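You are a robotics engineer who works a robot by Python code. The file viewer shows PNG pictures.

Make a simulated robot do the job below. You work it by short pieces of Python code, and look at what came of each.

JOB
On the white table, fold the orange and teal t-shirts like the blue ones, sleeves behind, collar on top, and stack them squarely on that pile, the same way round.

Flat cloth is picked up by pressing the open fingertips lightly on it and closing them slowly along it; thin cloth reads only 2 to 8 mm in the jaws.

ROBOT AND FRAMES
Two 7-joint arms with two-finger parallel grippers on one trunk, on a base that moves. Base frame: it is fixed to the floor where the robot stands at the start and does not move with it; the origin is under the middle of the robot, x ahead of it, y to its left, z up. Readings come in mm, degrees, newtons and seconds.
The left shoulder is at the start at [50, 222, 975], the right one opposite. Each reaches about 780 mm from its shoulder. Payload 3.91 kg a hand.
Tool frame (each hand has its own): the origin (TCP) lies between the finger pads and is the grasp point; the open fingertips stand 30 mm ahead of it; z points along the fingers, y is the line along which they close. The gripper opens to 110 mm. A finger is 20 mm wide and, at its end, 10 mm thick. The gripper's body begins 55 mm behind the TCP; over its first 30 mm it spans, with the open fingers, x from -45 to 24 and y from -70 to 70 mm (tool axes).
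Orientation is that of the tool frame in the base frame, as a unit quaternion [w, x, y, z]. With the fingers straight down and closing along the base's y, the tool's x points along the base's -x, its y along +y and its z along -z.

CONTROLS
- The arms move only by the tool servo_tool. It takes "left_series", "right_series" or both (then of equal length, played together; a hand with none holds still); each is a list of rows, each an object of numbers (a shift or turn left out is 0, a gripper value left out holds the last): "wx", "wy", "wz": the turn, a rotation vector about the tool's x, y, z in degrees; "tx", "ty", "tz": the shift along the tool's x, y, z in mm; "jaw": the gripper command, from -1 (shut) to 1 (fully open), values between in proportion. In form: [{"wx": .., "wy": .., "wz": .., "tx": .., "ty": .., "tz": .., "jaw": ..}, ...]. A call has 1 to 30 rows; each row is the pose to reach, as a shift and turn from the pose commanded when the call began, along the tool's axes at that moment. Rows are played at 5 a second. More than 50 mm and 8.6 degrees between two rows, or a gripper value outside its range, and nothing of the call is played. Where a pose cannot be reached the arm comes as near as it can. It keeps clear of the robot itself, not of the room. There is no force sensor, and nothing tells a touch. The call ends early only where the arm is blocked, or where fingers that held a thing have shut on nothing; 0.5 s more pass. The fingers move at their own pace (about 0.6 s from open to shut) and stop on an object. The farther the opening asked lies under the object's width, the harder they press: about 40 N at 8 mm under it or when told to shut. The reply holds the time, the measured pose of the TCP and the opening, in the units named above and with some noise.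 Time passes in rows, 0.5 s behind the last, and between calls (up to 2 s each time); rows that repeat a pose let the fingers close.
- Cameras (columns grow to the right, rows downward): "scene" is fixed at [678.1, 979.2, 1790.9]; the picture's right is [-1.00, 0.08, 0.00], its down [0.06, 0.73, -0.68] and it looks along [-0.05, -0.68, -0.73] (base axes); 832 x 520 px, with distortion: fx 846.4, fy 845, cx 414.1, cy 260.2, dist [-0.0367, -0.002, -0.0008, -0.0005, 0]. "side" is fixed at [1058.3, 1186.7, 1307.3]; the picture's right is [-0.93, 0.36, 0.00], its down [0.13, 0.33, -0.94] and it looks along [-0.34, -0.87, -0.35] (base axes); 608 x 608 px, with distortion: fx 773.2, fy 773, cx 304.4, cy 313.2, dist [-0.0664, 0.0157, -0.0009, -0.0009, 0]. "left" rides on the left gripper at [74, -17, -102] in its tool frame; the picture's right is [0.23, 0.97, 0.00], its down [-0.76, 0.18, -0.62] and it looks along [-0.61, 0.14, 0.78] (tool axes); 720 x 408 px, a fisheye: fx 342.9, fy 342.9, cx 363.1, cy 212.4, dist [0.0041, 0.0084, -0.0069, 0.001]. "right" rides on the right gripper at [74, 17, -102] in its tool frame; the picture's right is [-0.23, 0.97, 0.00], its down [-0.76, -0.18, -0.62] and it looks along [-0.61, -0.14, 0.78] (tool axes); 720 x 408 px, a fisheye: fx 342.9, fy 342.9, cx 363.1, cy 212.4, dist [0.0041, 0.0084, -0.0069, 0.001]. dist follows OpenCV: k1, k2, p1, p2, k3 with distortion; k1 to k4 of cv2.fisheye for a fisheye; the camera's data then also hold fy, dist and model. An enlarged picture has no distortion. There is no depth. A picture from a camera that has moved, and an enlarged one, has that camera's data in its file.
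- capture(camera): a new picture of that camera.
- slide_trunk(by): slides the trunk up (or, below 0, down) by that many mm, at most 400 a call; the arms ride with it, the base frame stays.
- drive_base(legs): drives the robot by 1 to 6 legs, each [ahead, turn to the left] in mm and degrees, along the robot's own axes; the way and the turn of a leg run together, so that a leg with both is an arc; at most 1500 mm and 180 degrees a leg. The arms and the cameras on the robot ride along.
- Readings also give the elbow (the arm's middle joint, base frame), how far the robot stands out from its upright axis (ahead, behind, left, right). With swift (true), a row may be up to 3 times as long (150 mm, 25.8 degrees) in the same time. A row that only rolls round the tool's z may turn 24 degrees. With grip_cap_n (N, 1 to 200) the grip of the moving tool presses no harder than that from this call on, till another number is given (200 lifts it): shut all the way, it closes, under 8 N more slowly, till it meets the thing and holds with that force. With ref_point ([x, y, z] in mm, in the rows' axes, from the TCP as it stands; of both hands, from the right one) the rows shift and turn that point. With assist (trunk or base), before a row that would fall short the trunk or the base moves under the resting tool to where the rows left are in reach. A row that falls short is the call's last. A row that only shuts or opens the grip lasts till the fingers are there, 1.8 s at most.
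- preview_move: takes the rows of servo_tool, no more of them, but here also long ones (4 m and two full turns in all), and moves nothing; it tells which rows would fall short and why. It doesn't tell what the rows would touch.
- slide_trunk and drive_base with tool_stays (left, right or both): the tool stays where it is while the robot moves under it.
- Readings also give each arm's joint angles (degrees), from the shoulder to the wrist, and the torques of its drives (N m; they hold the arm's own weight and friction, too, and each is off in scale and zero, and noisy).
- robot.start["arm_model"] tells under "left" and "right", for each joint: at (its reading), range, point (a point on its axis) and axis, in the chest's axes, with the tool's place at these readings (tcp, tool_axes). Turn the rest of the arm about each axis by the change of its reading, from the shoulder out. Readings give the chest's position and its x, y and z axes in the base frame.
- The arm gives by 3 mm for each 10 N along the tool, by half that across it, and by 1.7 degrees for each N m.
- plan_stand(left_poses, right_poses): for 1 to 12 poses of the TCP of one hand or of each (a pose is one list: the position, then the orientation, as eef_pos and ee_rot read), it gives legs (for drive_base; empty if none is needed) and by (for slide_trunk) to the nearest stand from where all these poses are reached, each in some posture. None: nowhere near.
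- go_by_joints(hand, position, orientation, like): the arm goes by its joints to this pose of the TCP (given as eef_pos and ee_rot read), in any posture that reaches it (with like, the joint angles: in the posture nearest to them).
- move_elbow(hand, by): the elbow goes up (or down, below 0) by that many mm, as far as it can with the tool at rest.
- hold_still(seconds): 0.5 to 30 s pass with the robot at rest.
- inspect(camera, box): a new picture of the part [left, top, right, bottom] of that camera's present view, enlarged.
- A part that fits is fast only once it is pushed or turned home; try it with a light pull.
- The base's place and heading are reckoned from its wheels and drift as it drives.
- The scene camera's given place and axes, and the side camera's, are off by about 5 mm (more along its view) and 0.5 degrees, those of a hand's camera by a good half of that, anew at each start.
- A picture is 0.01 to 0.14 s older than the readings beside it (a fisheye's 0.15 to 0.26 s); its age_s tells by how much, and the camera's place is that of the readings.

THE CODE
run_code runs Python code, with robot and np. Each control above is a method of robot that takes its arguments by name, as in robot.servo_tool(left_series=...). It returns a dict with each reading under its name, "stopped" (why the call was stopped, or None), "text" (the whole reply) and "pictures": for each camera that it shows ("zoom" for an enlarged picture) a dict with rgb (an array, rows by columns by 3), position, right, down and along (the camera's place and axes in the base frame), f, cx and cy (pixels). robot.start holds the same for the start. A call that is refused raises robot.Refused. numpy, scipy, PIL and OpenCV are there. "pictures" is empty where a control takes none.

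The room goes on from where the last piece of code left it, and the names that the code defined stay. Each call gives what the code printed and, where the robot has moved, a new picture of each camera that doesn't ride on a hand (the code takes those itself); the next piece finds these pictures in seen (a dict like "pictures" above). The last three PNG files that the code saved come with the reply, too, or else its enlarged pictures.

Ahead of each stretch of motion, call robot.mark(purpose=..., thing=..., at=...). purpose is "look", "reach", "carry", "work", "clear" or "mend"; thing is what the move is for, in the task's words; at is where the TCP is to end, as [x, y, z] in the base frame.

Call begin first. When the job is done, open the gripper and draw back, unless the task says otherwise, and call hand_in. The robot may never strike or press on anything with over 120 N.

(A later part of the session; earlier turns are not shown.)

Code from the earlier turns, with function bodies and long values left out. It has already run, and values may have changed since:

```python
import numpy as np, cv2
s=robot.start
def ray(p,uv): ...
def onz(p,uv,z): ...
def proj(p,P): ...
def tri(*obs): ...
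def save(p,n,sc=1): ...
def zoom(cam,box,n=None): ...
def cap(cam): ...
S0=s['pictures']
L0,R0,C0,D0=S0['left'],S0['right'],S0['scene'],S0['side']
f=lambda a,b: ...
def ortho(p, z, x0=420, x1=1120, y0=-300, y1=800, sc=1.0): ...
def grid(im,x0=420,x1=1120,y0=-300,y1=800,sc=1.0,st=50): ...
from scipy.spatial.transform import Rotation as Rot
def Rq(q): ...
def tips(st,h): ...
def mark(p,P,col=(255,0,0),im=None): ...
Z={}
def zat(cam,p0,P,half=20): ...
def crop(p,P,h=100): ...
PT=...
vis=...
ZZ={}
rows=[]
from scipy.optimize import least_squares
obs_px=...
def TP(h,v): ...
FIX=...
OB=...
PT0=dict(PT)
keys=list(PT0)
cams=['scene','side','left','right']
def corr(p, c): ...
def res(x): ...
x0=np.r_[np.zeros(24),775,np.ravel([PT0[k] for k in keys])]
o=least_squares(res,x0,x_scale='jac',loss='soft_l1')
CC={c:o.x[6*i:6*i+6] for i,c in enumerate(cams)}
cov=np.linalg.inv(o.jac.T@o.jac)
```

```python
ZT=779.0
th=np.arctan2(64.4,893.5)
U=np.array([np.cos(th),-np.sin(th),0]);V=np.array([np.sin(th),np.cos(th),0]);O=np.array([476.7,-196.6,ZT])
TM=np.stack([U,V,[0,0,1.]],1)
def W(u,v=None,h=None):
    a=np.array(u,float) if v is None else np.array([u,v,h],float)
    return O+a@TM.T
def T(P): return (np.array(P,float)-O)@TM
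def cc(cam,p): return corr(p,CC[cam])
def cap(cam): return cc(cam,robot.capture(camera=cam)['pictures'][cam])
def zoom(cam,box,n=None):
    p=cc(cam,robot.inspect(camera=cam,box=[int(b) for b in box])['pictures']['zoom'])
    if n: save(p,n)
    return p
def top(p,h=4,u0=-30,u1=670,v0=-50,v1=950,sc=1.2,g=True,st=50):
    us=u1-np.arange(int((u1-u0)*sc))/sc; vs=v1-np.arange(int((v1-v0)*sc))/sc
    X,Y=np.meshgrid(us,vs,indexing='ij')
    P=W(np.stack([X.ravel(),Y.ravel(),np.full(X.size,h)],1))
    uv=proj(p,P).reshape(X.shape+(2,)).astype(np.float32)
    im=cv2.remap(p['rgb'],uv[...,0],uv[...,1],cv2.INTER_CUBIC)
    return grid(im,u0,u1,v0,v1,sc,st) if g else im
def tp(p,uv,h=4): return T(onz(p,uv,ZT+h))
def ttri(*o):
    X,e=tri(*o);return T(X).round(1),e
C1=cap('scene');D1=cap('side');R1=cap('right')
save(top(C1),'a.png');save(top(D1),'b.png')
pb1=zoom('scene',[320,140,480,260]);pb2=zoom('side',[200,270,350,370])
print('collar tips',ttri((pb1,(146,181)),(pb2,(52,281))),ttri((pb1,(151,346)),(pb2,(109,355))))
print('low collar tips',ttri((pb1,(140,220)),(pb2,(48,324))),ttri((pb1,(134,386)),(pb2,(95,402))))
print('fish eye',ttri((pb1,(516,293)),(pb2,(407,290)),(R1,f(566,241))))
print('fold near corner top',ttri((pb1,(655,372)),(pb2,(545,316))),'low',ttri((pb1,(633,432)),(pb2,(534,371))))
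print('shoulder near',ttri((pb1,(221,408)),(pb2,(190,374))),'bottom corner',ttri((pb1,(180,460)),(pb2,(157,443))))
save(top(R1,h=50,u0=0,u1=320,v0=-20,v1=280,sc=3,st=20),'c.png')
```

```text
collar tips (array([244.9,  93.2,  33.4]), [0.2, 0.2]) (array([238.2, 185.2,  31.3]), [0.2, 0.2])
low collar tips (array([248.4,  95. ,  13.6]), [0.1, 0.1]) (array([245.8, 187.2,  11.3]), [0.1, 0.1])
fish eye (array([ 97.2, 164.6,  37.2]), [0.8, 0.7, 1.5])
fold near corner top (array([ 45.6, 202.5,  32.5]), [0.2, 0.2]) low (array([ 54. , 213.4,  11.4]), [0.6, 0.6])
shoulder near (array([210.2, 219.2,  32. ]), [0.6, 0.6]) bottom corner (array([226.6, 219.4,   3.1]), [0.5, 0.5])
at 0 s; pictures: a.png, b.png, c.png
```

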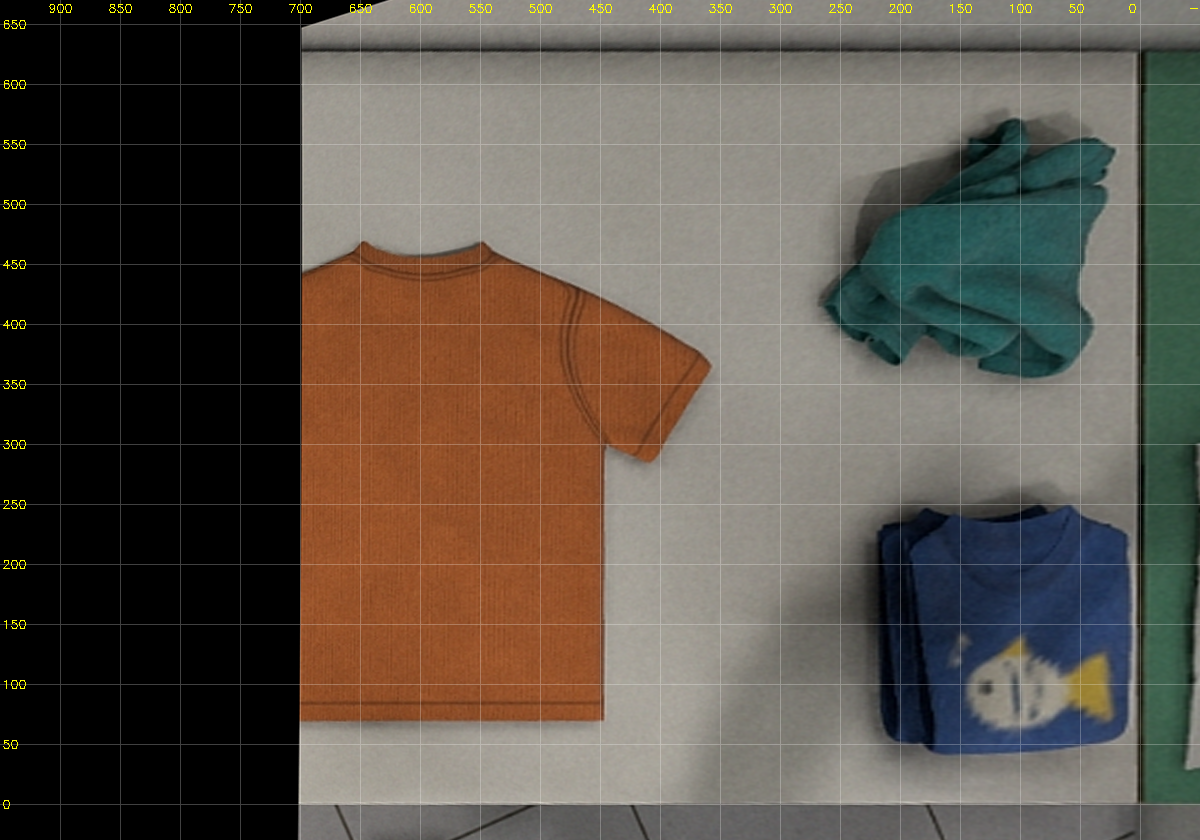

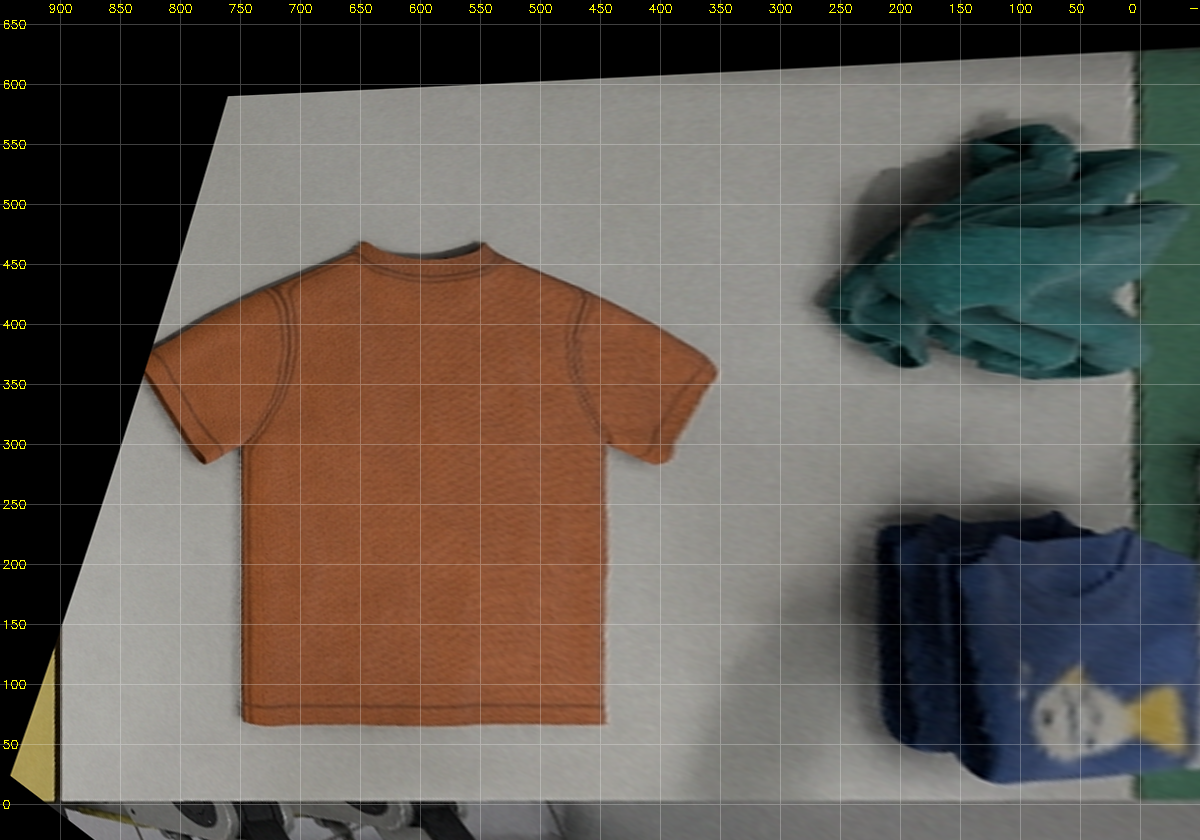

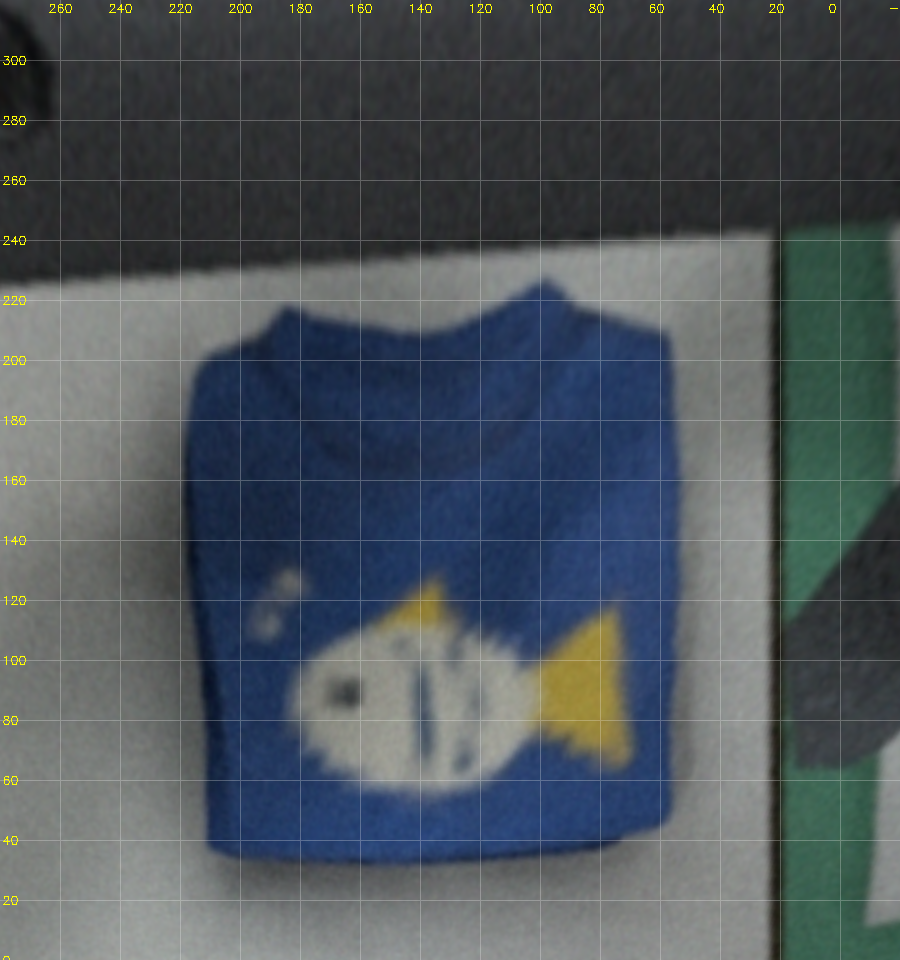

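```python
import time
pa=zoom('scene',[560,140,832,520],'a.png');pb=zoom('side',[400,160,608,608],'b.png');pc=zoom('left',[150,0,600,260],'c.png')
print(pa['rgb'].shape,pb['rgb'].shape)
down=[0,0,1,0]
for P in ([W(430,470,30),W(90,460,30)],[W(430,730,30),W(90,740,30)]):
    print(P, robot.plan_stand(left_poses=[list(P[0])+down],right_poses=[list(P[1])+down]))
print(robot.plan_stand(left_poses=[list(W(590,300,30))+down]))
```

```text
(518, 832, 3) (608, 608, 3)
[array([939.4, 241.3, 809. ]), array([599.5, 255.7, 809. ])] {'stopped': None, 'text': 'legs: [[0.0, 38.7], [480.2, 0.0], [0.0, -68.7]]\nby: -100.0', 'legs': [[0.0, 38.7], [480.2, 0.0], [0.0, -68.7]], 'by': -100.0, 'pictures': {}}
[array([958.1, 500.6, 809. ]), array([619.7, 535. , 809. ])] {'stopped': None, 'text': 'legs: [[0.0, 50.2], [585.8, 0.0], [0.0, -65.2]]\nby: 0.0', 'legs': [[0.0, 50.2], [585.8, 0.0], [0.0, -65.2]], 'by': 0.0, 'pictures': {}}
{'stopped': None, 'text': 'legs: [[0.0, 11.3], [382.4, 0.0], [0.0, -71.3]]\nby: -100.0', 'legs': [[0.0, 11.3], [382.4, 0.0], [0.0, -71.3]], 'by': -100.0, 'pictures': {}}
at 0 s; pictures: scene, side, a.png, b.png, c.png
```

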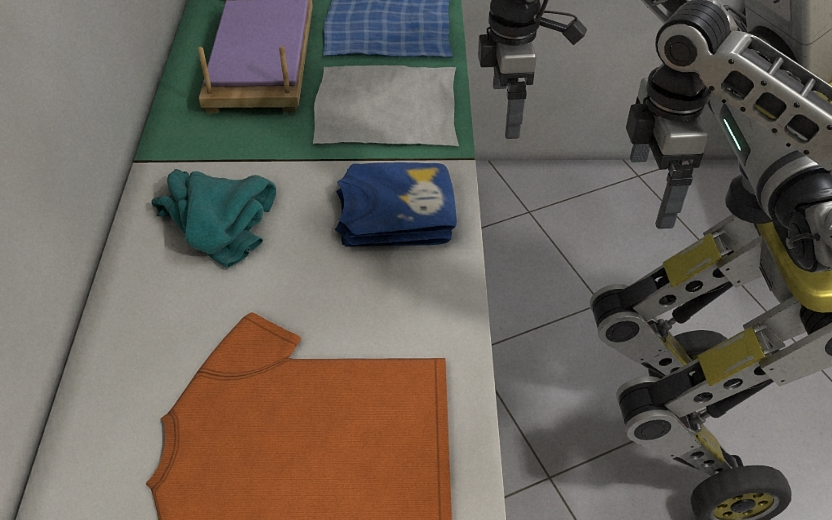

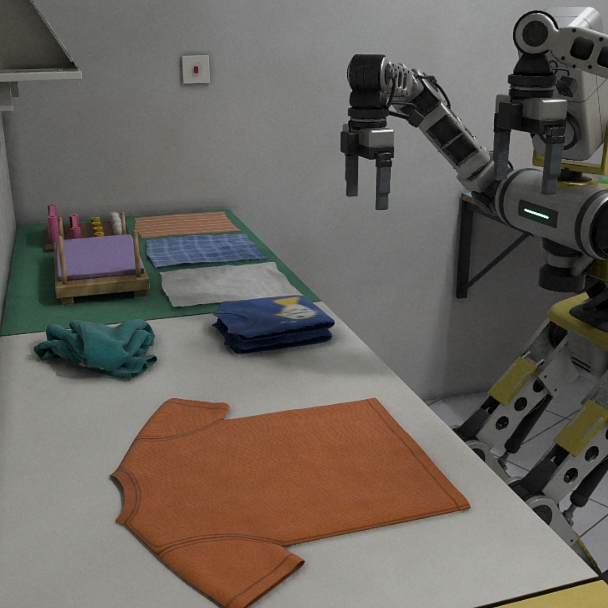

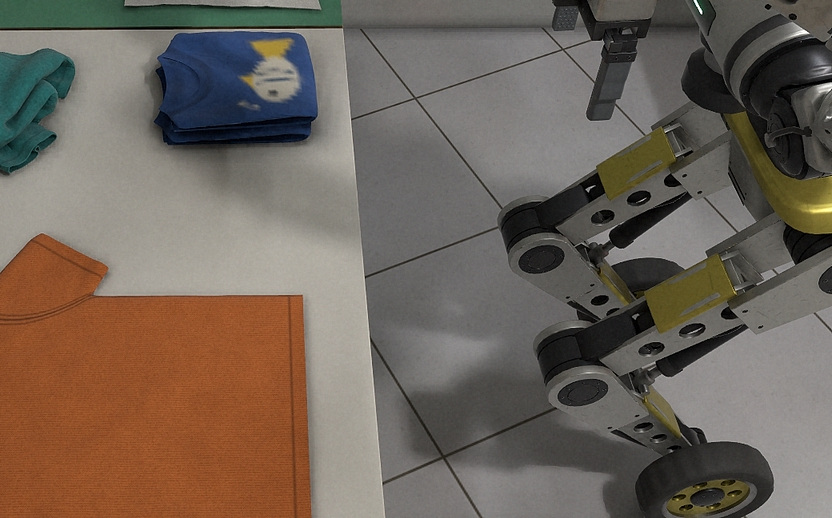

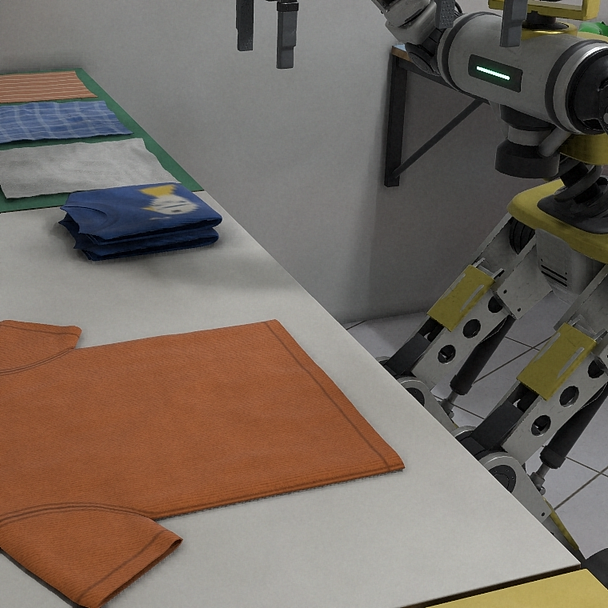

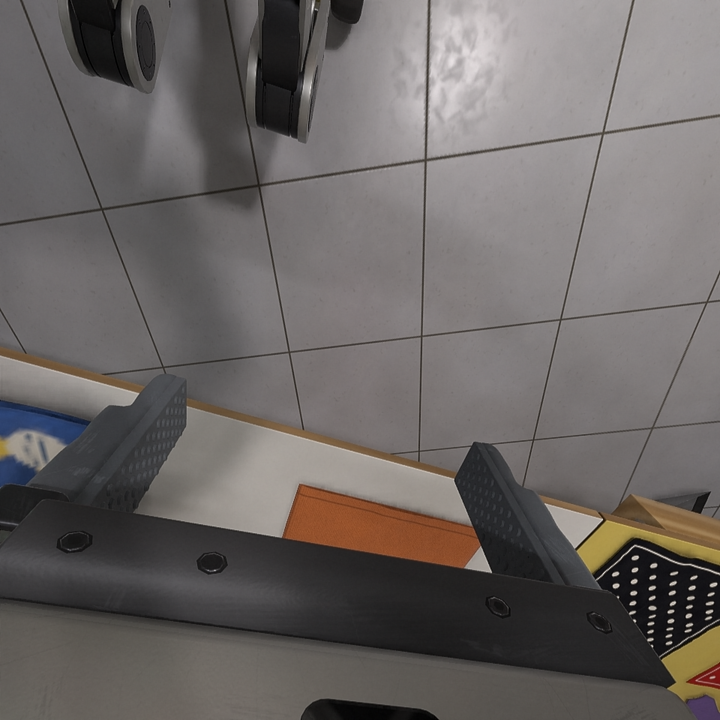

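```python
print('knee L',tri((pa,(583,391)),(pb,(503,480))))
print('plate L top',tri((pa,(722,256)),(pb,(563,323))))
print('plate L bottom',tri((pa,(646,291)),(pb,(517,375))))
print('plate R top',tri((pa,(662,128)),(pb,(469,265))))
print('plate R bottom',tri((pa,(597,167)),(pb,(428,313))))
def ony(p,uv,y):
    d=ray(p,uv)[0];o=p['position'];return o+d*(y-o[1])/d[1]
print('drum',ony(pb,(495,165),0),ony(pb,(560,172),0),ony(pb,(525,177),0), ony(pa,(682,78),0))
print('chest light',tri((pa,(697,2)),(pb,(492,73))),ony(pb,(492,73),0))
print('pelvis front',ony(pb,(508,206),-100),ony(pb,(545,235),0),ony(pa,(765,175),0))
print('wheel hub',ony(pa,(708,497),290))
# shelf on the wall
def onu(p,uv,u):
    d=ray(p,uv)[0]@TM;o=T(p['position']);return o+d*(u-o[0])/d[0]
for uv in[(0,70),(81,70),(81,78),(13,110),(18,95),(0,0),(37,0)]:
    print(uv,[onu(D1,uv,u).round(0).tolist() for u in (628,550,480,400)])
print('scene wall',[onu(C1,uv,628).round(0).tolist() for uv in[(0,0),(0,260),(0,500)]], T(C1['position']),T(D1['position']))
ph=zoom('side',[0,0,160,160],'a.png')
ph2=zoom('left',[520,150,720,400],'b.png')
```

```text
knee L (array([169.1, 178.3, 417.5]), [3.5, 3.5])
plate L top (array([ -3.3,  84. , 590.5]), [4.5, 4.5])
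plate L bottom (array([ 80.8,  87.2, 521.4]), [0.6, 0.6])
plate R top (array([   0.5, -151.6,  593.2]), [1.7, 1.7])
plate R bottom (array([  82.2, -146.7,  519.3]), [0.1, 0.1])
drum [ 93.5   0.  832.9] [-30.6   0.  806.1] [ 35.3   0.  806.5] [ 87.7   0.  840. ]
chest light (array([116.5,  10.7, 974.2]), [6.5, 6.5]) [116.   0. 974.]
pelvis front [ -23.1 -100.   717. ] [-17.1   0.  703.8] [-79.8   0.  648.1]
wheel hub [  0.7 290.  302.9]
(0, 70) [[628.0, -1007.0, 428.0], [550.0, 280.0, 484.0], [480.0, 1434.0, 533.0], [400.0, 2754.0, 590.0]]
(81, 70) [[628.0, 6046.0, 745.0], [550.0, 3592.0, 632.0], [480.0, 1390.0, 531.0], [400.0, -1126.0, 416.0]]
(81, 78) [[628.0, 6175.0, 795.0], [550.0, 3653.0, 656.0], [480.0, 1390.0, 531.0], [400.0, -1197.0, 388.0]]
(13, 110) [[628.0, -1436.0, 277.0], [550.0, 78.0, 413.0], [480.0, 1437.0, 534.0], [400.0, 2990.0, 673.0]]
(18, 95) [[628.0, -1940.0, 290.0], [550.0, -159.0, 419.0], [480.0, 1440.0, 534.0], [400.0, 3267.0, 666.0]]
(0, 0) [[628.0, -1443.0, 631.0], [550.0, 75.0, 579.0], [480.0, 1437.0, 532.0], [400.0, 2994.0, 479.0]]
(37, 0) [[628.0, -12448.0, 1002.0], [550.0, -5094.0, 753.0], [480.0, 1505.0, 530.0], [400.0, 9047.0, 274.0]]
scene wall [[628.0, 234.0, 470.0], [628.0, 474.0, 251.0], [628.0, 698.0, 55.0]] [ 116.3 1183.9 1013.9] [ 480.9 1419.2  532.6]
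at 0 s; pictures: a.png, b.png
```

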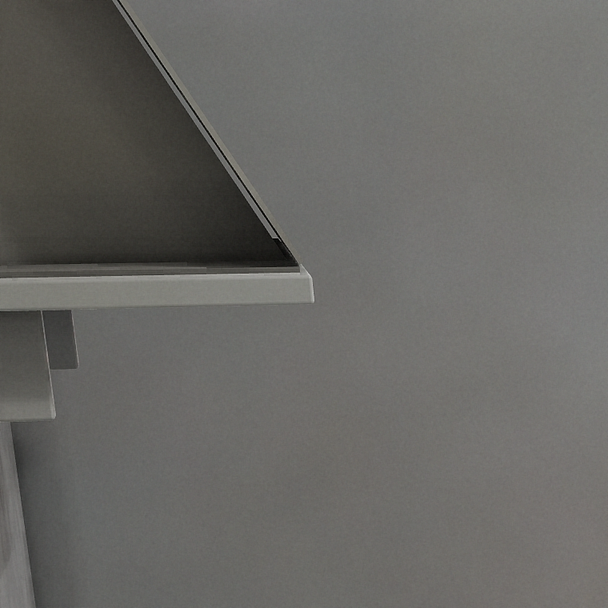

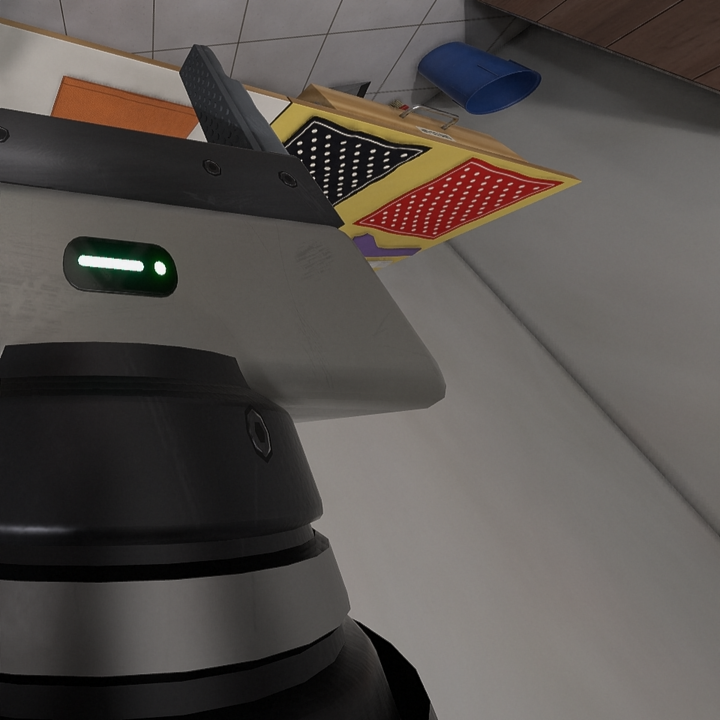

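```python
AM=s['arm_model']
def rv(a,deg): return Rot.from_rotvec(np.array(a,float)/np.linalg.norm(a)*np.radians(deg)).as_matrix()
def rod(a,t):
    K=np.array([[0,-a[2],a[1]],[a[2],0,-a[0]],[-a[1],a[0],0]]);return np.eye(3)+np.sin(t)*K+(1-np.cos(t))*K@K
AX={h:np.array(AM[h]['axis'])/np.linalg.norm(AM[h]['axis'],axis=1,keepdims=True) for h in AM}
def fk(h,q):
    m=AM[h];R=np.eye(3);t=np.zeros(3);pts=[];axs=[]
    for i in range(7):
        p=np.array(m['point'][i]);a=AX[h][i]
        pts.append(R@p+t);axs.append(R@a)
        Ri=rod(a,np.radians(q[i]-m['at'][i]));t=R@(p-Ri@p)+t;R=R@Ri
    return R@np.array(m['tcp'])+t,R@np.array(m['tool_axes']).T,np.array(pts),np.array(axs)
R0m=np.diag([-1.,1,-1])
def ori(yaw=0,lu=0,lv=0):
    # table axes: yaw about vertical; then the wrist leans toward +u by lu, toward +v by lv (deg)
    l=np.array([-lv,lu,0.]);L=Rot.from_rotvec(np.radians(l)).as_matrix()
    return TM@L@rv([0,0,1],yaw)@R0m
def quat(R):
    q=Rot.from_matrix(R).as_quat();return [float(q[3]),float(q[0]),float(q[1]),float(q[2])]
def tipP(u,v,h,R): return W(u,v,h)-30*R[:,2]
def ik(h,P,R,q0,it=60):
    q=np.array(q0,float);rg=np.array(AM[h]['range']);mid=rg.mean(1);hw=(rg[:,1]-rg[:,0])/2
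    for k in range(it):
        p,Rr,pts,axs=fk(h,q)
        e=np.r_[(P-p)/200,Rot.from_matrix(R@Rr.T).as_rotvec()]
        J=np.vstack([np.cross(axs,p-pts).T/200,axs.T])
        Ji=J.T@np.linalg.inv(J@J.T+1e-3*np.eye(6))
        g=-((q-mid)/hw)**7*0.3
        dq=Ji@e+(np.eye(7)-Ji@J)@g*(k<it-10)
        dq*=min(1,0.3/max(1e-9,np.abs(dq).max()))
        q=np.clip(q+np.degrees(dq),rg[:,0]+1,rg[:,1]-1)
        if k>12 and np.linalg.norm(e)<1e-3 and np.abs(dq).max()<2e-3: break
    return q,np.linalg.norm(e[:3])*200,np.degrees(np.linalg.norm(e[3:]))
def stand(u,v,hd,z=974.8):
    c=W(u,v,0);c[2]=z;return c,TM@rv([0,0,1],hd)
def segd(a,b,c,d):
    t=np.linspace(0,1,9)[:,None];A=a+(b-a)*t;B=c+(d-c)*t
    return np.linalg.norm(A[:,None]-B[None],axis=2).min()
def caps(h,q):
    p,R,pts,_=fk(h,q)
    return [(pts[1],pts[3],55),(pts[3],pts[5],48),(pts[5],p-R[:,2]*130,48),(p-R[:,2]*85-R[:,1]*35,p-R[:,2]*85+R[:,1]*35,45),(p-R[:,2]*105+R[:,0]*80,p-R[:,2]*130,22)]
def clear(qL,qR):
    A=caps('left',qL);B=caps('right',qR)
    d=min(segd(a,b,c,e)-r1-r2 for a,b,r1 in A for c,e,r2 in B)
    body=[(np.array([48,-160,0.]),np.array([48,160,0.]),72),(np.array([30,0,-150.]),np.array([0,0,300.]),70)]
    d2=min(segd(a,b,c,e)-r1-r2 for a,b,r1 in A[1:]+B[1:] for c,e,r2 in body)
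    return d,d2
def fold_keys(side):
    sg=1 if side=='R' else -1;c=597.5
    far=[(340,c-sg*205,0,0),(340,c-sg*90,105,15*sg),(340,c+sg*35,15,35*sg)]
    near=[(90,c-sg*130,0,0),(90,c-sg*90,45,15*sg),(90,c-sg*40,15,35*sg)]
    return far,near
def evalst(st,keysL,keysR,verbose=False):
    c,Rc=stand(*st);qL=AM['left']['at'];qR=AM['right']['at'];worst=0;cl=1e9;cb=1e9;el=1e9
    for kl,kr in zip(keysL,keysR):
        RL=ori(0,0,kl[3]);RR=ori(0,0,kr[3])
        qL,e1,a1=ik('left',Rc.T@(tipP(*kl[:3],RL)-c),Rc.T@RL,qL,40);qR,e2,a2=ik('right',Rc.T@(tipP(*kr[:3],RR)-c),Rc.T@RR,qR,40)
        worst=max(worst,e1,e2,a1*3,a2*3);d,d2=clear(qL,qR);cl=min(cl,d);cb=min(cb,d2);el=min(el,qL[3],qR[3])
        if verbose: print(qL,qR,round(e1),round(e2),round(d),round(d2))
    return round(worst),round(cl),round(cb),round(el)
t0=time.time()
for side in 'RL':
    far,near=fold_keys(side)
    for farh in ('left','right'):
        out=[]
        for u in(-200,-160):
            for v in(400,480,560,640,720,800):
                for hd in ((-45,-30,-15,0) if farh=='left' else (0,15,30,45)):
                    r=evalst((u,v,hd),*( (far,near) if farh=='left' else (near,far)))
                    if r[0]<3 and r[1]>0 and r[2]>0: out.append(((u,v,hd),r[1:]))
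        print(side,farh,out)
print(time.time()-t0)
```

```text
R left []
R right []
L left []
L right []
8.177579164505005
at 0 s; pictures: none, as the robot has not moved
```

```python
far,near=fold_keys('R')
for st in [(-160,480,-30),(-160,560,-30),(-160,640,-45),(-130,560,-30),(-130,560,-15)]:
    print(st,evalst(st,far,near,True))
for st in [(-160,640,30),(-160,720,30),(-160,720,0),(-130,640,15)]:
    print(st,evalst(st,near,far,True))
```

```text
[ -61.6  146.    54.    93.6  -66.3   70.5 -100.9] [112.4 -11.1 -98.3 107.4 -71.9  72.  -96. ] 7 0 83 28
[ -29.9  120.4   38.4  108.2  -57.2   72.6 -116.5] [122.4 -22.  -92.7  90.5 -62.3  88.  -96.9] 0 37 54 3
[ -24.8   67.9   41.4  111.4  -76.7   88.1 -138.9] [117.2 -22.  -95.3  75.3 -66.1 105.4 -92. ] 0 179 104 75
(-160, 480, -30) (179, 54, 3, 75)
[-65.  146.   62.8  81.  -67.3  74.6 -98.6] [ 113.6    3.7 -102.7  116.5  -72.7   70.3 -102.8] 94 0 152 64
[ -41.8  133.2   48.5  101.6  -54.9   68.  -110.4] [122.  -13.2 -96.6 103.9 -64.1  85.2 -99.2] 0 0 90 16
[ -19.3   85.8   21.9  115.3  -70.8   66.2 -130.1] [112.  -22.  -97.2  86.1 -71.3 106.4 -92.1] 0 90 97 50
(-160, 560, -30) (94, 90, 16, 81)
[-65.  146.   57.2  78.5 -65.3  74.2 -94.1] [ 108.4    4.1 -100.7  108.9  -75.2   75.7 -123.8] 43 0 139 109
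[-33.6 125.9  40.5 105.8 -59.   68.5 -99.4] [ 119.8  -11.2  -96.8  103.4  -69.9   85.7 -115.2] 0 0 101 49
[ -26.2   63.7   42.6  124.6  -86.9   82.7 -115.9] [ 114.3  -22.   -97.3   92.7  -77.7  103.  -103.4] 0 72 75 47
(-160, 640, -45) (72, 75, 47, 78)
[-65.  146.   64.4  87.1 -69.   74.3 -92.7] [ 116.1    4.6 -102.8  123.   -72.5   67.8  -98. ] 85 0 147 40
[ -39.4  132.    49.   108.3  -56.    67.  -105. ] [124.1 -12.4 -95.1 110.1 -62.4  83.3 -94.4] 0 0 76 -8
[ -20.    76.8   27.7  122.4  -77.3   73.3 -124.4] [115.7 -22.  -96.2  91.9 -67.1 103.5 -87.3] 0 84 77 21
(-130, 560, -30) (85, 76, -8, 87)
[-65.  146.   69.3  82.2 -68.5  73.3 -96. ] [ 117.6   17.  -105.6  133.7  -74.5   67.4  -85.1] 213 0 195 33
[ -57.5  146.    68.3   93.3  -57.5   70.8 -109.6] [124.1  -1.5 -98.  119.  -60.5  82.3 -83.1] 23 0 111 2
[ -47.8  121.    36.7  111.1  -46.6   43.1 -142.2] [ 115.   -22.  -100.3   96.9  -61.8  101.3  -78.8] 0 24 64 16
(-130, 560, -15) (213, 64, 2, 82)
[-36.4 146.   81.5 123.4 -58.4  38.3 -79.3] [  99.5   98.3  -93.7  113.3  -89.    95.8 -134.9] 372 0 226 90
[-53.8 146.   85.2 122.4 -68.2  45.7 -80.2] [ 131.5   64.8 -117.2  107.7  -76.3  109.5 -111.4] 293 0 224 107
[-65.  146.   77.9 126.3 -81.1  32.7 -88.6] [ 112.9   27.4 -124.1   88.1  -73.2  103.6  -99.2] 217 0 113 100
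(-160, 640, 30) (372, 113, 90, 88)
[-19.2 146.   84.5 122.4 -38.1  26.5 -90.4] [  91.1  106.9  -86.2  106.7  -88.9   94.7 -150.2] 448 0 231 10
[-38.7 146.   84.4 122.3 -59.1  31.3 -79.5] [ 132.5   79.6 -113.   110.5  -84.5  114.  -121.8] 371 14 228 88
[-65.  146.   81.  127.8 -96.9  33.  -65.5] [ 115.9   43.  -125.1  101.3  -80.1  105.2 -100. ] 300 0 147 100
(-160, 720, 30) (448, 147, 10, 101)
[-65.  146.   80.2 110.8 -75.6  63.8 -54. ] [ 100.3   53.8 -100.7   83.8  -83.7   88.3 -150.7] 341 0 266 192
[-63.1 146.   83.5 116.5 -78.1  56.4 -58.2] [ 119.1   29.3 -111.9   81.2  -74.6   98.6 -134.2] 259 0 111 165
[ -65.   146.    76.1  129.1 -104.9   38.7  -48.8] [ 106.7   -3.5 -119.    63.1  -78.7  102.6 -121.6] 174 0 16 113
(-160, 720, 0) (341, 16, 113, 63)
[-50.7 146.   80.5 122.5 -68.8  50.6 -62.7] [ 104.2   75.7 -101.7  110.2  -86.    90.8 -130.8] 314 0 234 120
[-56.8 146.   84.8 125.4 -73.1  50.3 -66.8] [ 126.    42.5 -114.6  100.8  -70.4  100.5 -113.5] 232 0 130 98
[-65.  146.   76.7 134.6 -97.   35.4 -64.9] [ 110.9    5.1 -121.9   76.4  -69.7  102.2 -104.7] 148 0 56 68
(-130, 640, 15) (314, 56, 68, 76)
at 0 s; pictures: none, as the robot has not moved
```

```python
def ik(h,P,R,q0,it=40):
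    rg=np.array(AM[h]['range'],float);lo=rg[:,0]+3;hi=rg[:,1]-3;q=np.clip(np.array(q0,float),lo,hi);mid=rg.mean(1);hw=(rg[:,1]-rg[:,0])/2
    for k in range(it):
        p,Rr,pts,axs=fk(h,q)
        e=np.r_[(P-p)/200,Rot.from_matrix(R@Rr.T).as_rotvec()]
        J=np.vstack([np.cross(axs,p-pts).T/200,axs.T]);free=np.ones(7,bool)
        g=-((q-mid)/hw)**7*0.15*(k<it-8)
        for _ in range(3):
            Jf=J*free;Ji=Jf.T@np.linalg.inv(Jf@Jf.T+5e-4*np.eye(6))
            dq=(Ji@e+(np.eye(7)-Ji@Jf)@(g*free))*free
            bad=((q<=lo+1e-6)&(dq<0))|((q>=hi-1e-6)&(dq>0))
            if not bad.any(): break
            free&=~bad
        dq*=min(1,0.3/max(1e-9,np.abs(dq).max()))
        q=np.clip(q+np.degrees(dq),lo,hi)
        if k>6 and np.linalg.norm(e)<1e-3 and np.abs(dq).max()<5e-3: break
    return q,np.linalg.norm(e[:3])*200,np.degrees(np.linalg.norm(e[3:]))
QN=np.array([110,20,-95,90,-60,80,-120.])
for h,y in(('left',200),('right',-200)):
    print(h,ik(h,np.array([450,y,-130.]),R0m,QN))
def evalst(st,keysL,keysR,verbose=False):
    c,Rc=stand(*st);qL=QN;qR=QN;worst=0;cl=1e9;cb=1e9;el=1e9
    for kl,kr in zip(keysL,keysR):
        RL=ori(0,0,kl[3]) if len(kl)==4 else ori(*kl[3:]);RR=ori(0,0,kr[3]) if len(kr)==4 else ori(*kr[3:])
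        qL,e1,a1=ik('left',Rc.T@(tipP(*kl[:3],RL)-c),Rc.T@RL,qL,40);qR,e2,a2=ik('right',Rc.T@(tipP(*kr[:3],RR)-c),Rc.T@RR,qR,40)
        worst=max(worst,e1,e2,a1*3,a2*3);d,d2=clear(qL,qR);cl=min(cl,d);cb=min(cb,d2);el=min(el,qL[3],qR[3])
        if verbose: print(qL,qR,round(e1),round(e2),round(d),round(d2))
    return round(worst),round(cl),round(cb),round(el)
t0=time.time()
for side in 'RL':
    far,near=fold_keys(side)
    for farh in ('left','right'):
        out=[]
        for u in(-240,-200,-160):
            for v in(400,480,560,640,720,800):
                for hd in ((-45,-30,-15,0) if farh=='left' else (0,15,30,45)):
                    r=evalst((u,v,hd),*( (far,near) if farh=='left' else (near,far)))
                    if r[0]<3 and r[1]>0 and r[2]>0: out.append(((u,v,hd),r[1:]))
        print(side,farh,out)
print(time.time()-t0)
```

```text
left (array([ 110.4,   44.9, -105.8,  100.5,  -76.1,   86.4, -126.8]), np.float64(0.0007770989891006325), np.float64(0.00105140331928271))
right (array([ 110.4,   44.9, -105.8,  100.6,  -76.1,   86.4, -126.8]), np.float64(0.0007766929861463481), np.float64(0.001051415554634498))
R left [((-160, 720, -45), (65, 35, 51))]
R right [((-200, 480, 30), (16, 47, 12)), ((-160, 400, 45), (83, 41, 35)), ((-160, 480, 30), (73, 18, 40)), ((-160, 560, 15), (64, 17, 41)), ((-160, 640, 0), (31, 31, 40))]
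L left [((-160, 560, 0), (24, 30, 38)), ((-160, 640, -15), (62, 18, 39)), ((-160, 720, -30), (77, 20, 37)), ((-160, 800, -45), (88, 44, 31))]
L right [((-160, 480, 45), (61, 31, 54))]
9.838041543960571
at 0 s; pictures: none, as the robot has not moved
```

```python
def fold_keys(side,lean=35,lu=0):
    sg=1 if side=='R' else -1;c=597.7
    far=[(338,c-sg*216,0,0,lu,-4*sg),(338,c-sg*195,0,0,lu,-4*sg),(338,c-sg*90,95,0,lu,15*sg),(338,c+sg*17,14,0,lu,lean*sg)]
    near=[(86,c-sg*145,0,0,0,-4*sg),(86,c-sg*127,0,0,0,-4*sg),(86,c-sg*90,40,0,0,15*sg),(86,c-sg*52,14,0,0,lean*sg)]
    return far,near
for side in 'LR':
    far,near=fold_keys(side,35,-5)
    for u in(-190,-170):
        for v in(460,490,520):
            print(side,u,v,[(hd,evalst((u,v,hd),near,far)) for hd in((35,42,50) if side=='L' else (15,25,35))])
```

```text
L -190 460 [(35, (35, 70, 95, 22)), (42, (9, 81, 80, 22)), (50, (1, 82, 59, 40))]
L -190 490 [(35, (12, 75, 78, 22)), (42, (0, 85, 60, 34)), (50, (15, 69, 44, 54))]
L -190 520 [(35, (0, 86, 60, 31)), (42, (11, 71, 46, 50)), (50, (30, 60, 32, 65))]
L -170 460 [(35, (26, 83, 79, 22)), (42, (0, 78, 65, 16)), (50, (0, 73, 45, 46))]
L -170 490 [(35, (1, 62, 61, 9)), (42, (0, 77, 45, 43)), (50, (11, 58, 30, 59))]
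L -170 520 [(35, (0, 77, 45, 41)), (42, (8, 59, 30, 56)), (50, (26, 50, 19, 70))]
R -190 460 [(15, (39, 56, 57, 27)), (25, (3, 26, 44, 14)), (35, (17, 80, 33, 47))]
R -190 490 [(15, (15, 41, 50, 27)), (25, (0, 69, 32, 37)), (35, (55, 72, 35, 59))]
R -190 520 [(15, (2, 28, 42, 24)), (25, (34, 70, 32, 51)), (35, (94, 67, 35, 69))]
R -170 460 [(15, (24, 63, 40, 32)), (25, (0, 61, 27, 26)), (35, (7, 63, 16, 54))]
R -170 490 [(15, (10, 57, 32, 30)), (25, (0, 71, 16, 45)), (35, (48, 61, 17, 65))]
R -170 520 [(15, (0, 59, 25, 35)), (25, (30, 59, 15, 57)), (35, (85, 56, 18, 73))]
at 0 s; pictures: none, as the robot has not moved
```

```python
G=W(-172,485,0);hf=42-np.degrees(th)
ch=np.degrees(np.arctan2(G[1],G[0]));d=np.hypot(G[0],G[1]);arc=2*(hf-ch)
print(G,ch,d,arc)
robot.mark(purpose='reach',thing='orange t-shirt',at=[float(x) for x in W(338,814,80)])
st=robot.drive_base(legs=[[0,float(ch-arc/2)],[float(d),float(arc)]])
print(st['text'])
```

```text
[340.  299.5 779. ] 41.37625560414098 453.1160241607138 -6.997566606374718
time_s: 9.3
left_eef_pos: [429.9, 690.4, 1115.0]
left_ee_rot: [0.0, -0.338, 0.941, 0.0]
left_gripper_width: 110.1
left_joint angles: [-11.8, 140.9, 48.3, 93.0, -36.0, 106.5, -140.3]
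left_joint torques: [5.83, 3.22, 2.95, -4.29, 0.01, -0.05, 0.04]
left_elbow: [158.0, 680.0, 1207.0]
right_eef_pos: [700.5, 575.6, 1049.0]
right_ee_rot: [0.0, -0.338, 0.941, 0.0]
right_gripper_width: 110.1
right_joint angles: [135.6, 4.3, -115.8, 59.1, -41.3, 98.4, -132.3]
right_joint torques: [9.33, 1.61, 2.42, -5.75, 0.16, 0.05, -0.04]
right_elbow: [673.0, 294.0, 1182.0]
trunk travel left (down, up): [-217.0, 266.0]
robot x, y, heading: [323.9, 300.2, 39.4]
stands out: [510.0, 290.0, 470.0, 300.0]
chest position: [324.6, 300.8, 974.8]
chest axes: [[0.7721, 0.6355, 0.0], [-0.6355, 0.7721, 0.0], [0.0, 0.0, 1.0]]
stopped in leg 2: the robot was blocked (the scanner: something stands in the base's way); the commanded pose is now the measured one
at 9 s; pictures: scene, side
```

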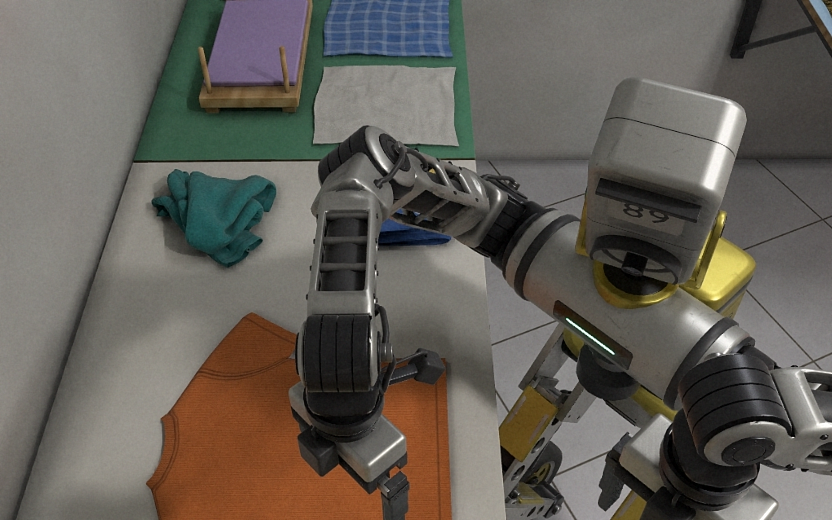

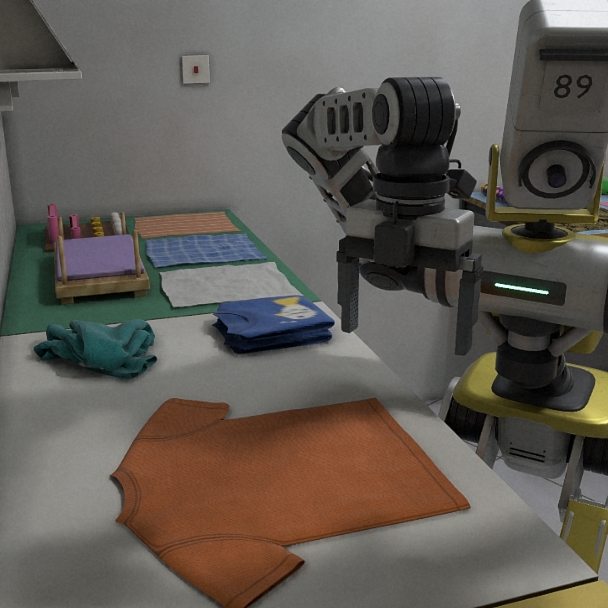

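```python
Lp=cap('left');Rp=cap('right')
save(np.vstack([Lp['rgb'],Rp['rgb']]),'a.png',1.5)
pz=zoom('left',[100,0,500,260],'b.png')
Z['cR']=zoom('side',[325,255,485,365])
save(mark(Z['cR'],tips(st,'right')),'c.png',1.5)
print(T(st['chest position']),T(st['left_eef_pos']),T(st['right_eef_pos']))
```

```text
[-187.5  485.2  195.8] [-110.4  881.3  336. ] [167.7 786.3 270. ]
at 9 s; pictures: a.png, b.png, c.png
```

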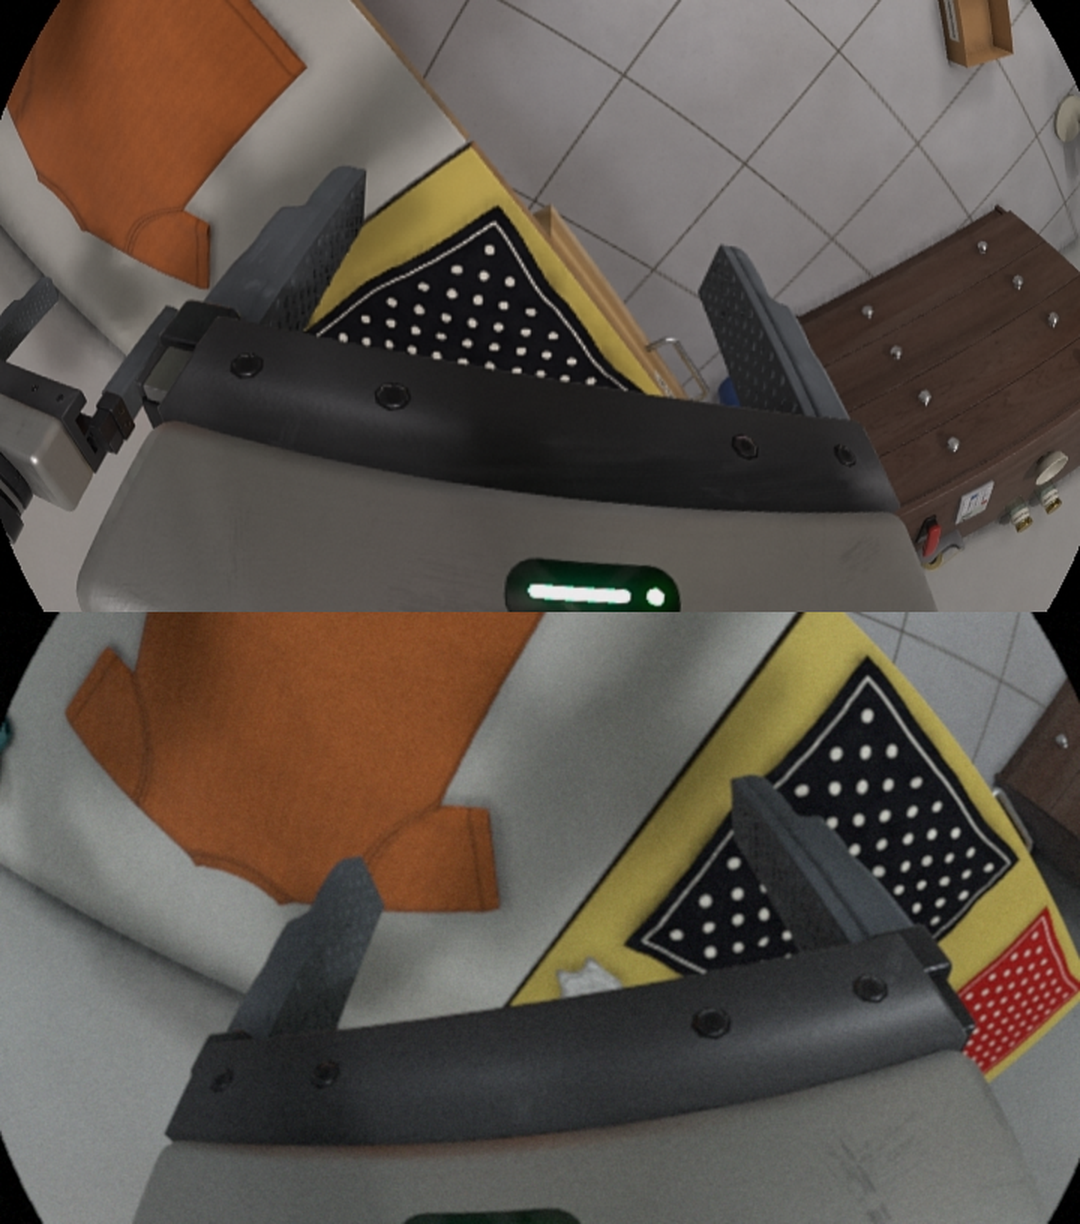

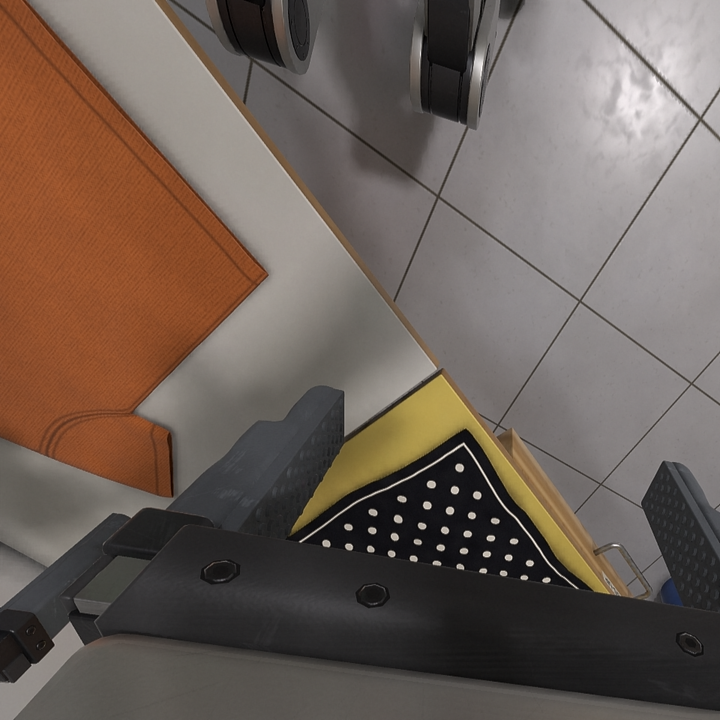

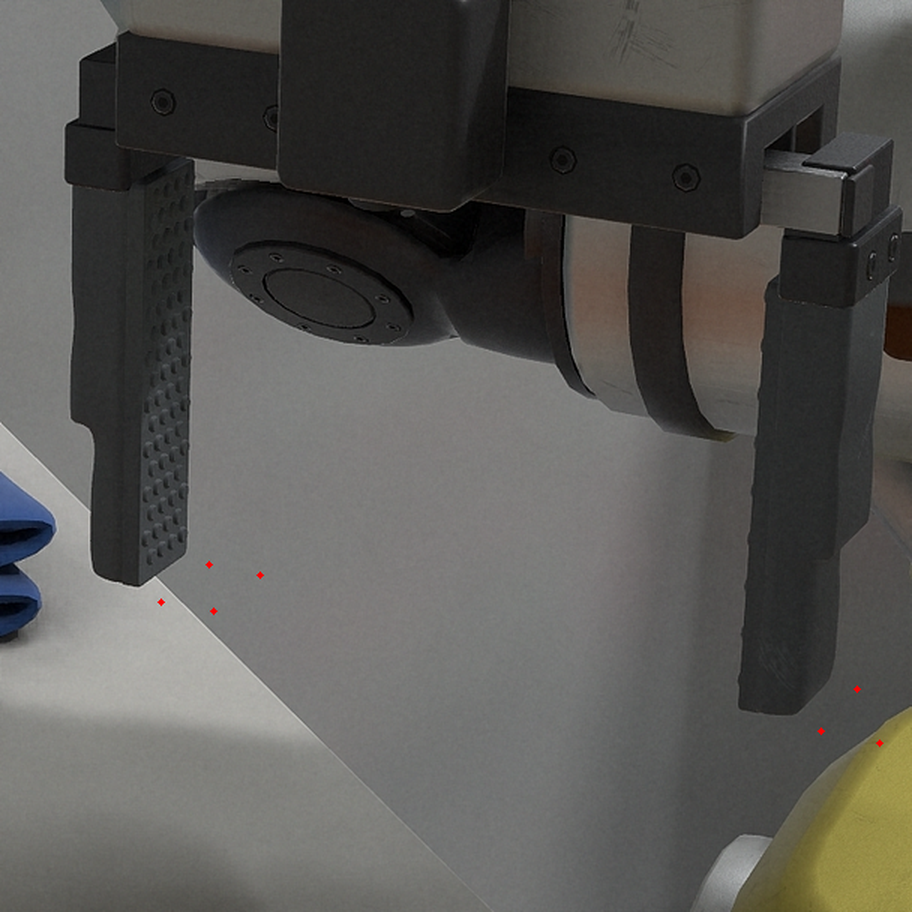

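```python
ODO=np.zeros(3)  # dx, dy, dtheta(rad) about OC : true = Rz(rep-OC)+OC+d
OC=np.array([325.,300,0])
def Rz(t): return np.array([[np.cos(t),-np.sin(t),0],[np.sin(t),np.cos(t),0],[0,0,1]])
def r2t(P,o=None):
    o=ODO if o is None else o;return (np.array(P,float)-OC)@Rz(o[2]).T+OC+np.r_[o[:2],0]
def t2r(P): return (np.array(P,float)-OC-np.r_[ODO[:2],0])@Rz(ODO[2])+OC
def odo(p,o=None):
    o=ODO if o is None else o;q=dict(p);q['position']=r2t(p['position'],o)
    for k in('right','down','along'): q[k]=Rz(o[2])@p[k]
    return q
def rawcap(cam): return cc(cam,robot.capture(camera=cam)['pictures'][cam])
def rawzoom(cam,box): return cc(cam,robot.inspect(camera=cam,box=[int(b) for b in box])['pictures']['zoom'])
def cap(cam):
    p=rawcap(cam);return odo(p) if cam in('left','right') else p
def zoom(cam,box,n=None):
    p=rawzoom(cam,box);p=odo(p) if cam in('left','right') else p
    if n: save(p,n)
    return p
def TPs(st,h,v): return np.array(st[h+'_eef_pos'])+Rq(st[h+'_ee_rot'])@np.array(v,float)
def fitodo(hand_obs,tip_obs,extra=None):
    def res(o):
        r=[]
        for p,X,uv,sg in hand_obs: r+=list((proj(odo(p,o),X)[0]-uv)/p['f']/sg)
        for p,X,uv,sg in tip_obs: r+=list((proj(p,r2t(X,o))[0]-uv)/p['f']/sg)
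        if extra: r+=list(extra(o))
        return np.array(r)
    o=least_squares(res,ODO.copy(),x_scale=[1,1,0.002],loss='soft_l1');print('odo',o.x[:2],round(np.degrees(o.x[2]),2),res(o.x));return o.x
KN=dict(hemL=[599.3,545.4,783.1],B=[541.1,696.9,779],slL=[817.1,568.1,787.8],colL=[990.5,415.9,783.4],A=[476.7,-196.6,779.1])
g=lambda a,b:np.array(f(a,b-612))
zs=Z['cR'];h=lambda a,b:np.array(f(a,b))
ODO=fitodo([(pz,KN['hemL'],(268,274),.003),(pz,KN['B'],(441,369),.003),(pz,KN['slL'],(172,429),.004),(Rp,KN['slL'],g(489,810),.005),(Rp,KN['colL'],g(281,903),.005),
 (Rp,W(366,357,4),g(66,713),.008),(Rp,W(468,548,4),g(196,863),.006)],
 [(zs,TPs(st,'right',[-9.5,-55,30]),h(139,586),.0012),(zs,TPs(st,'right',[9.5,-55,30]),h(187,557),.0012),(zs,TPs(st,'right',[-9.5,55,30]),h(739,711),.0012)])
Lp=odo(Lp);Rp=odo(Rp);pz=odo(pz)
save(top(Rp,u0=0,u1=650,v0=300,v1=1100),'a.png');save(top(pz,u0=-50,u1=500,v0=400,v1=1100),'b.png')
print(T(r2t(st['chest position'])))
print(ttri((pz,(173,496)),(Rp,g(499,908))),ttri((pz,(172,429)),(Rp,g(489,810))),tp(Rp,[g(499,908),g(489,810)]))
```

```text
odo [ 6.4 -7.6] -0.61 [ 1.4  0.3 -3.  -0.5 -0.6  2.7  0.2  1.3 -0.8  1.3 -1.  -0.3 -0.8  0.9  0.   1.5 -0.2  0.5 -1.3  0.5]
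[-180.5  478.1  195.8]
(array([362.2, 835.2,   8. ]), [0.1, 0.1]) (array([284.3, 785.3,   3.1]), [1.1, 1.1]) [[365.  836.3   4. ]
 [284.3 786.2   4. ]]
at 9 s; pictures: a.png, b.png
```

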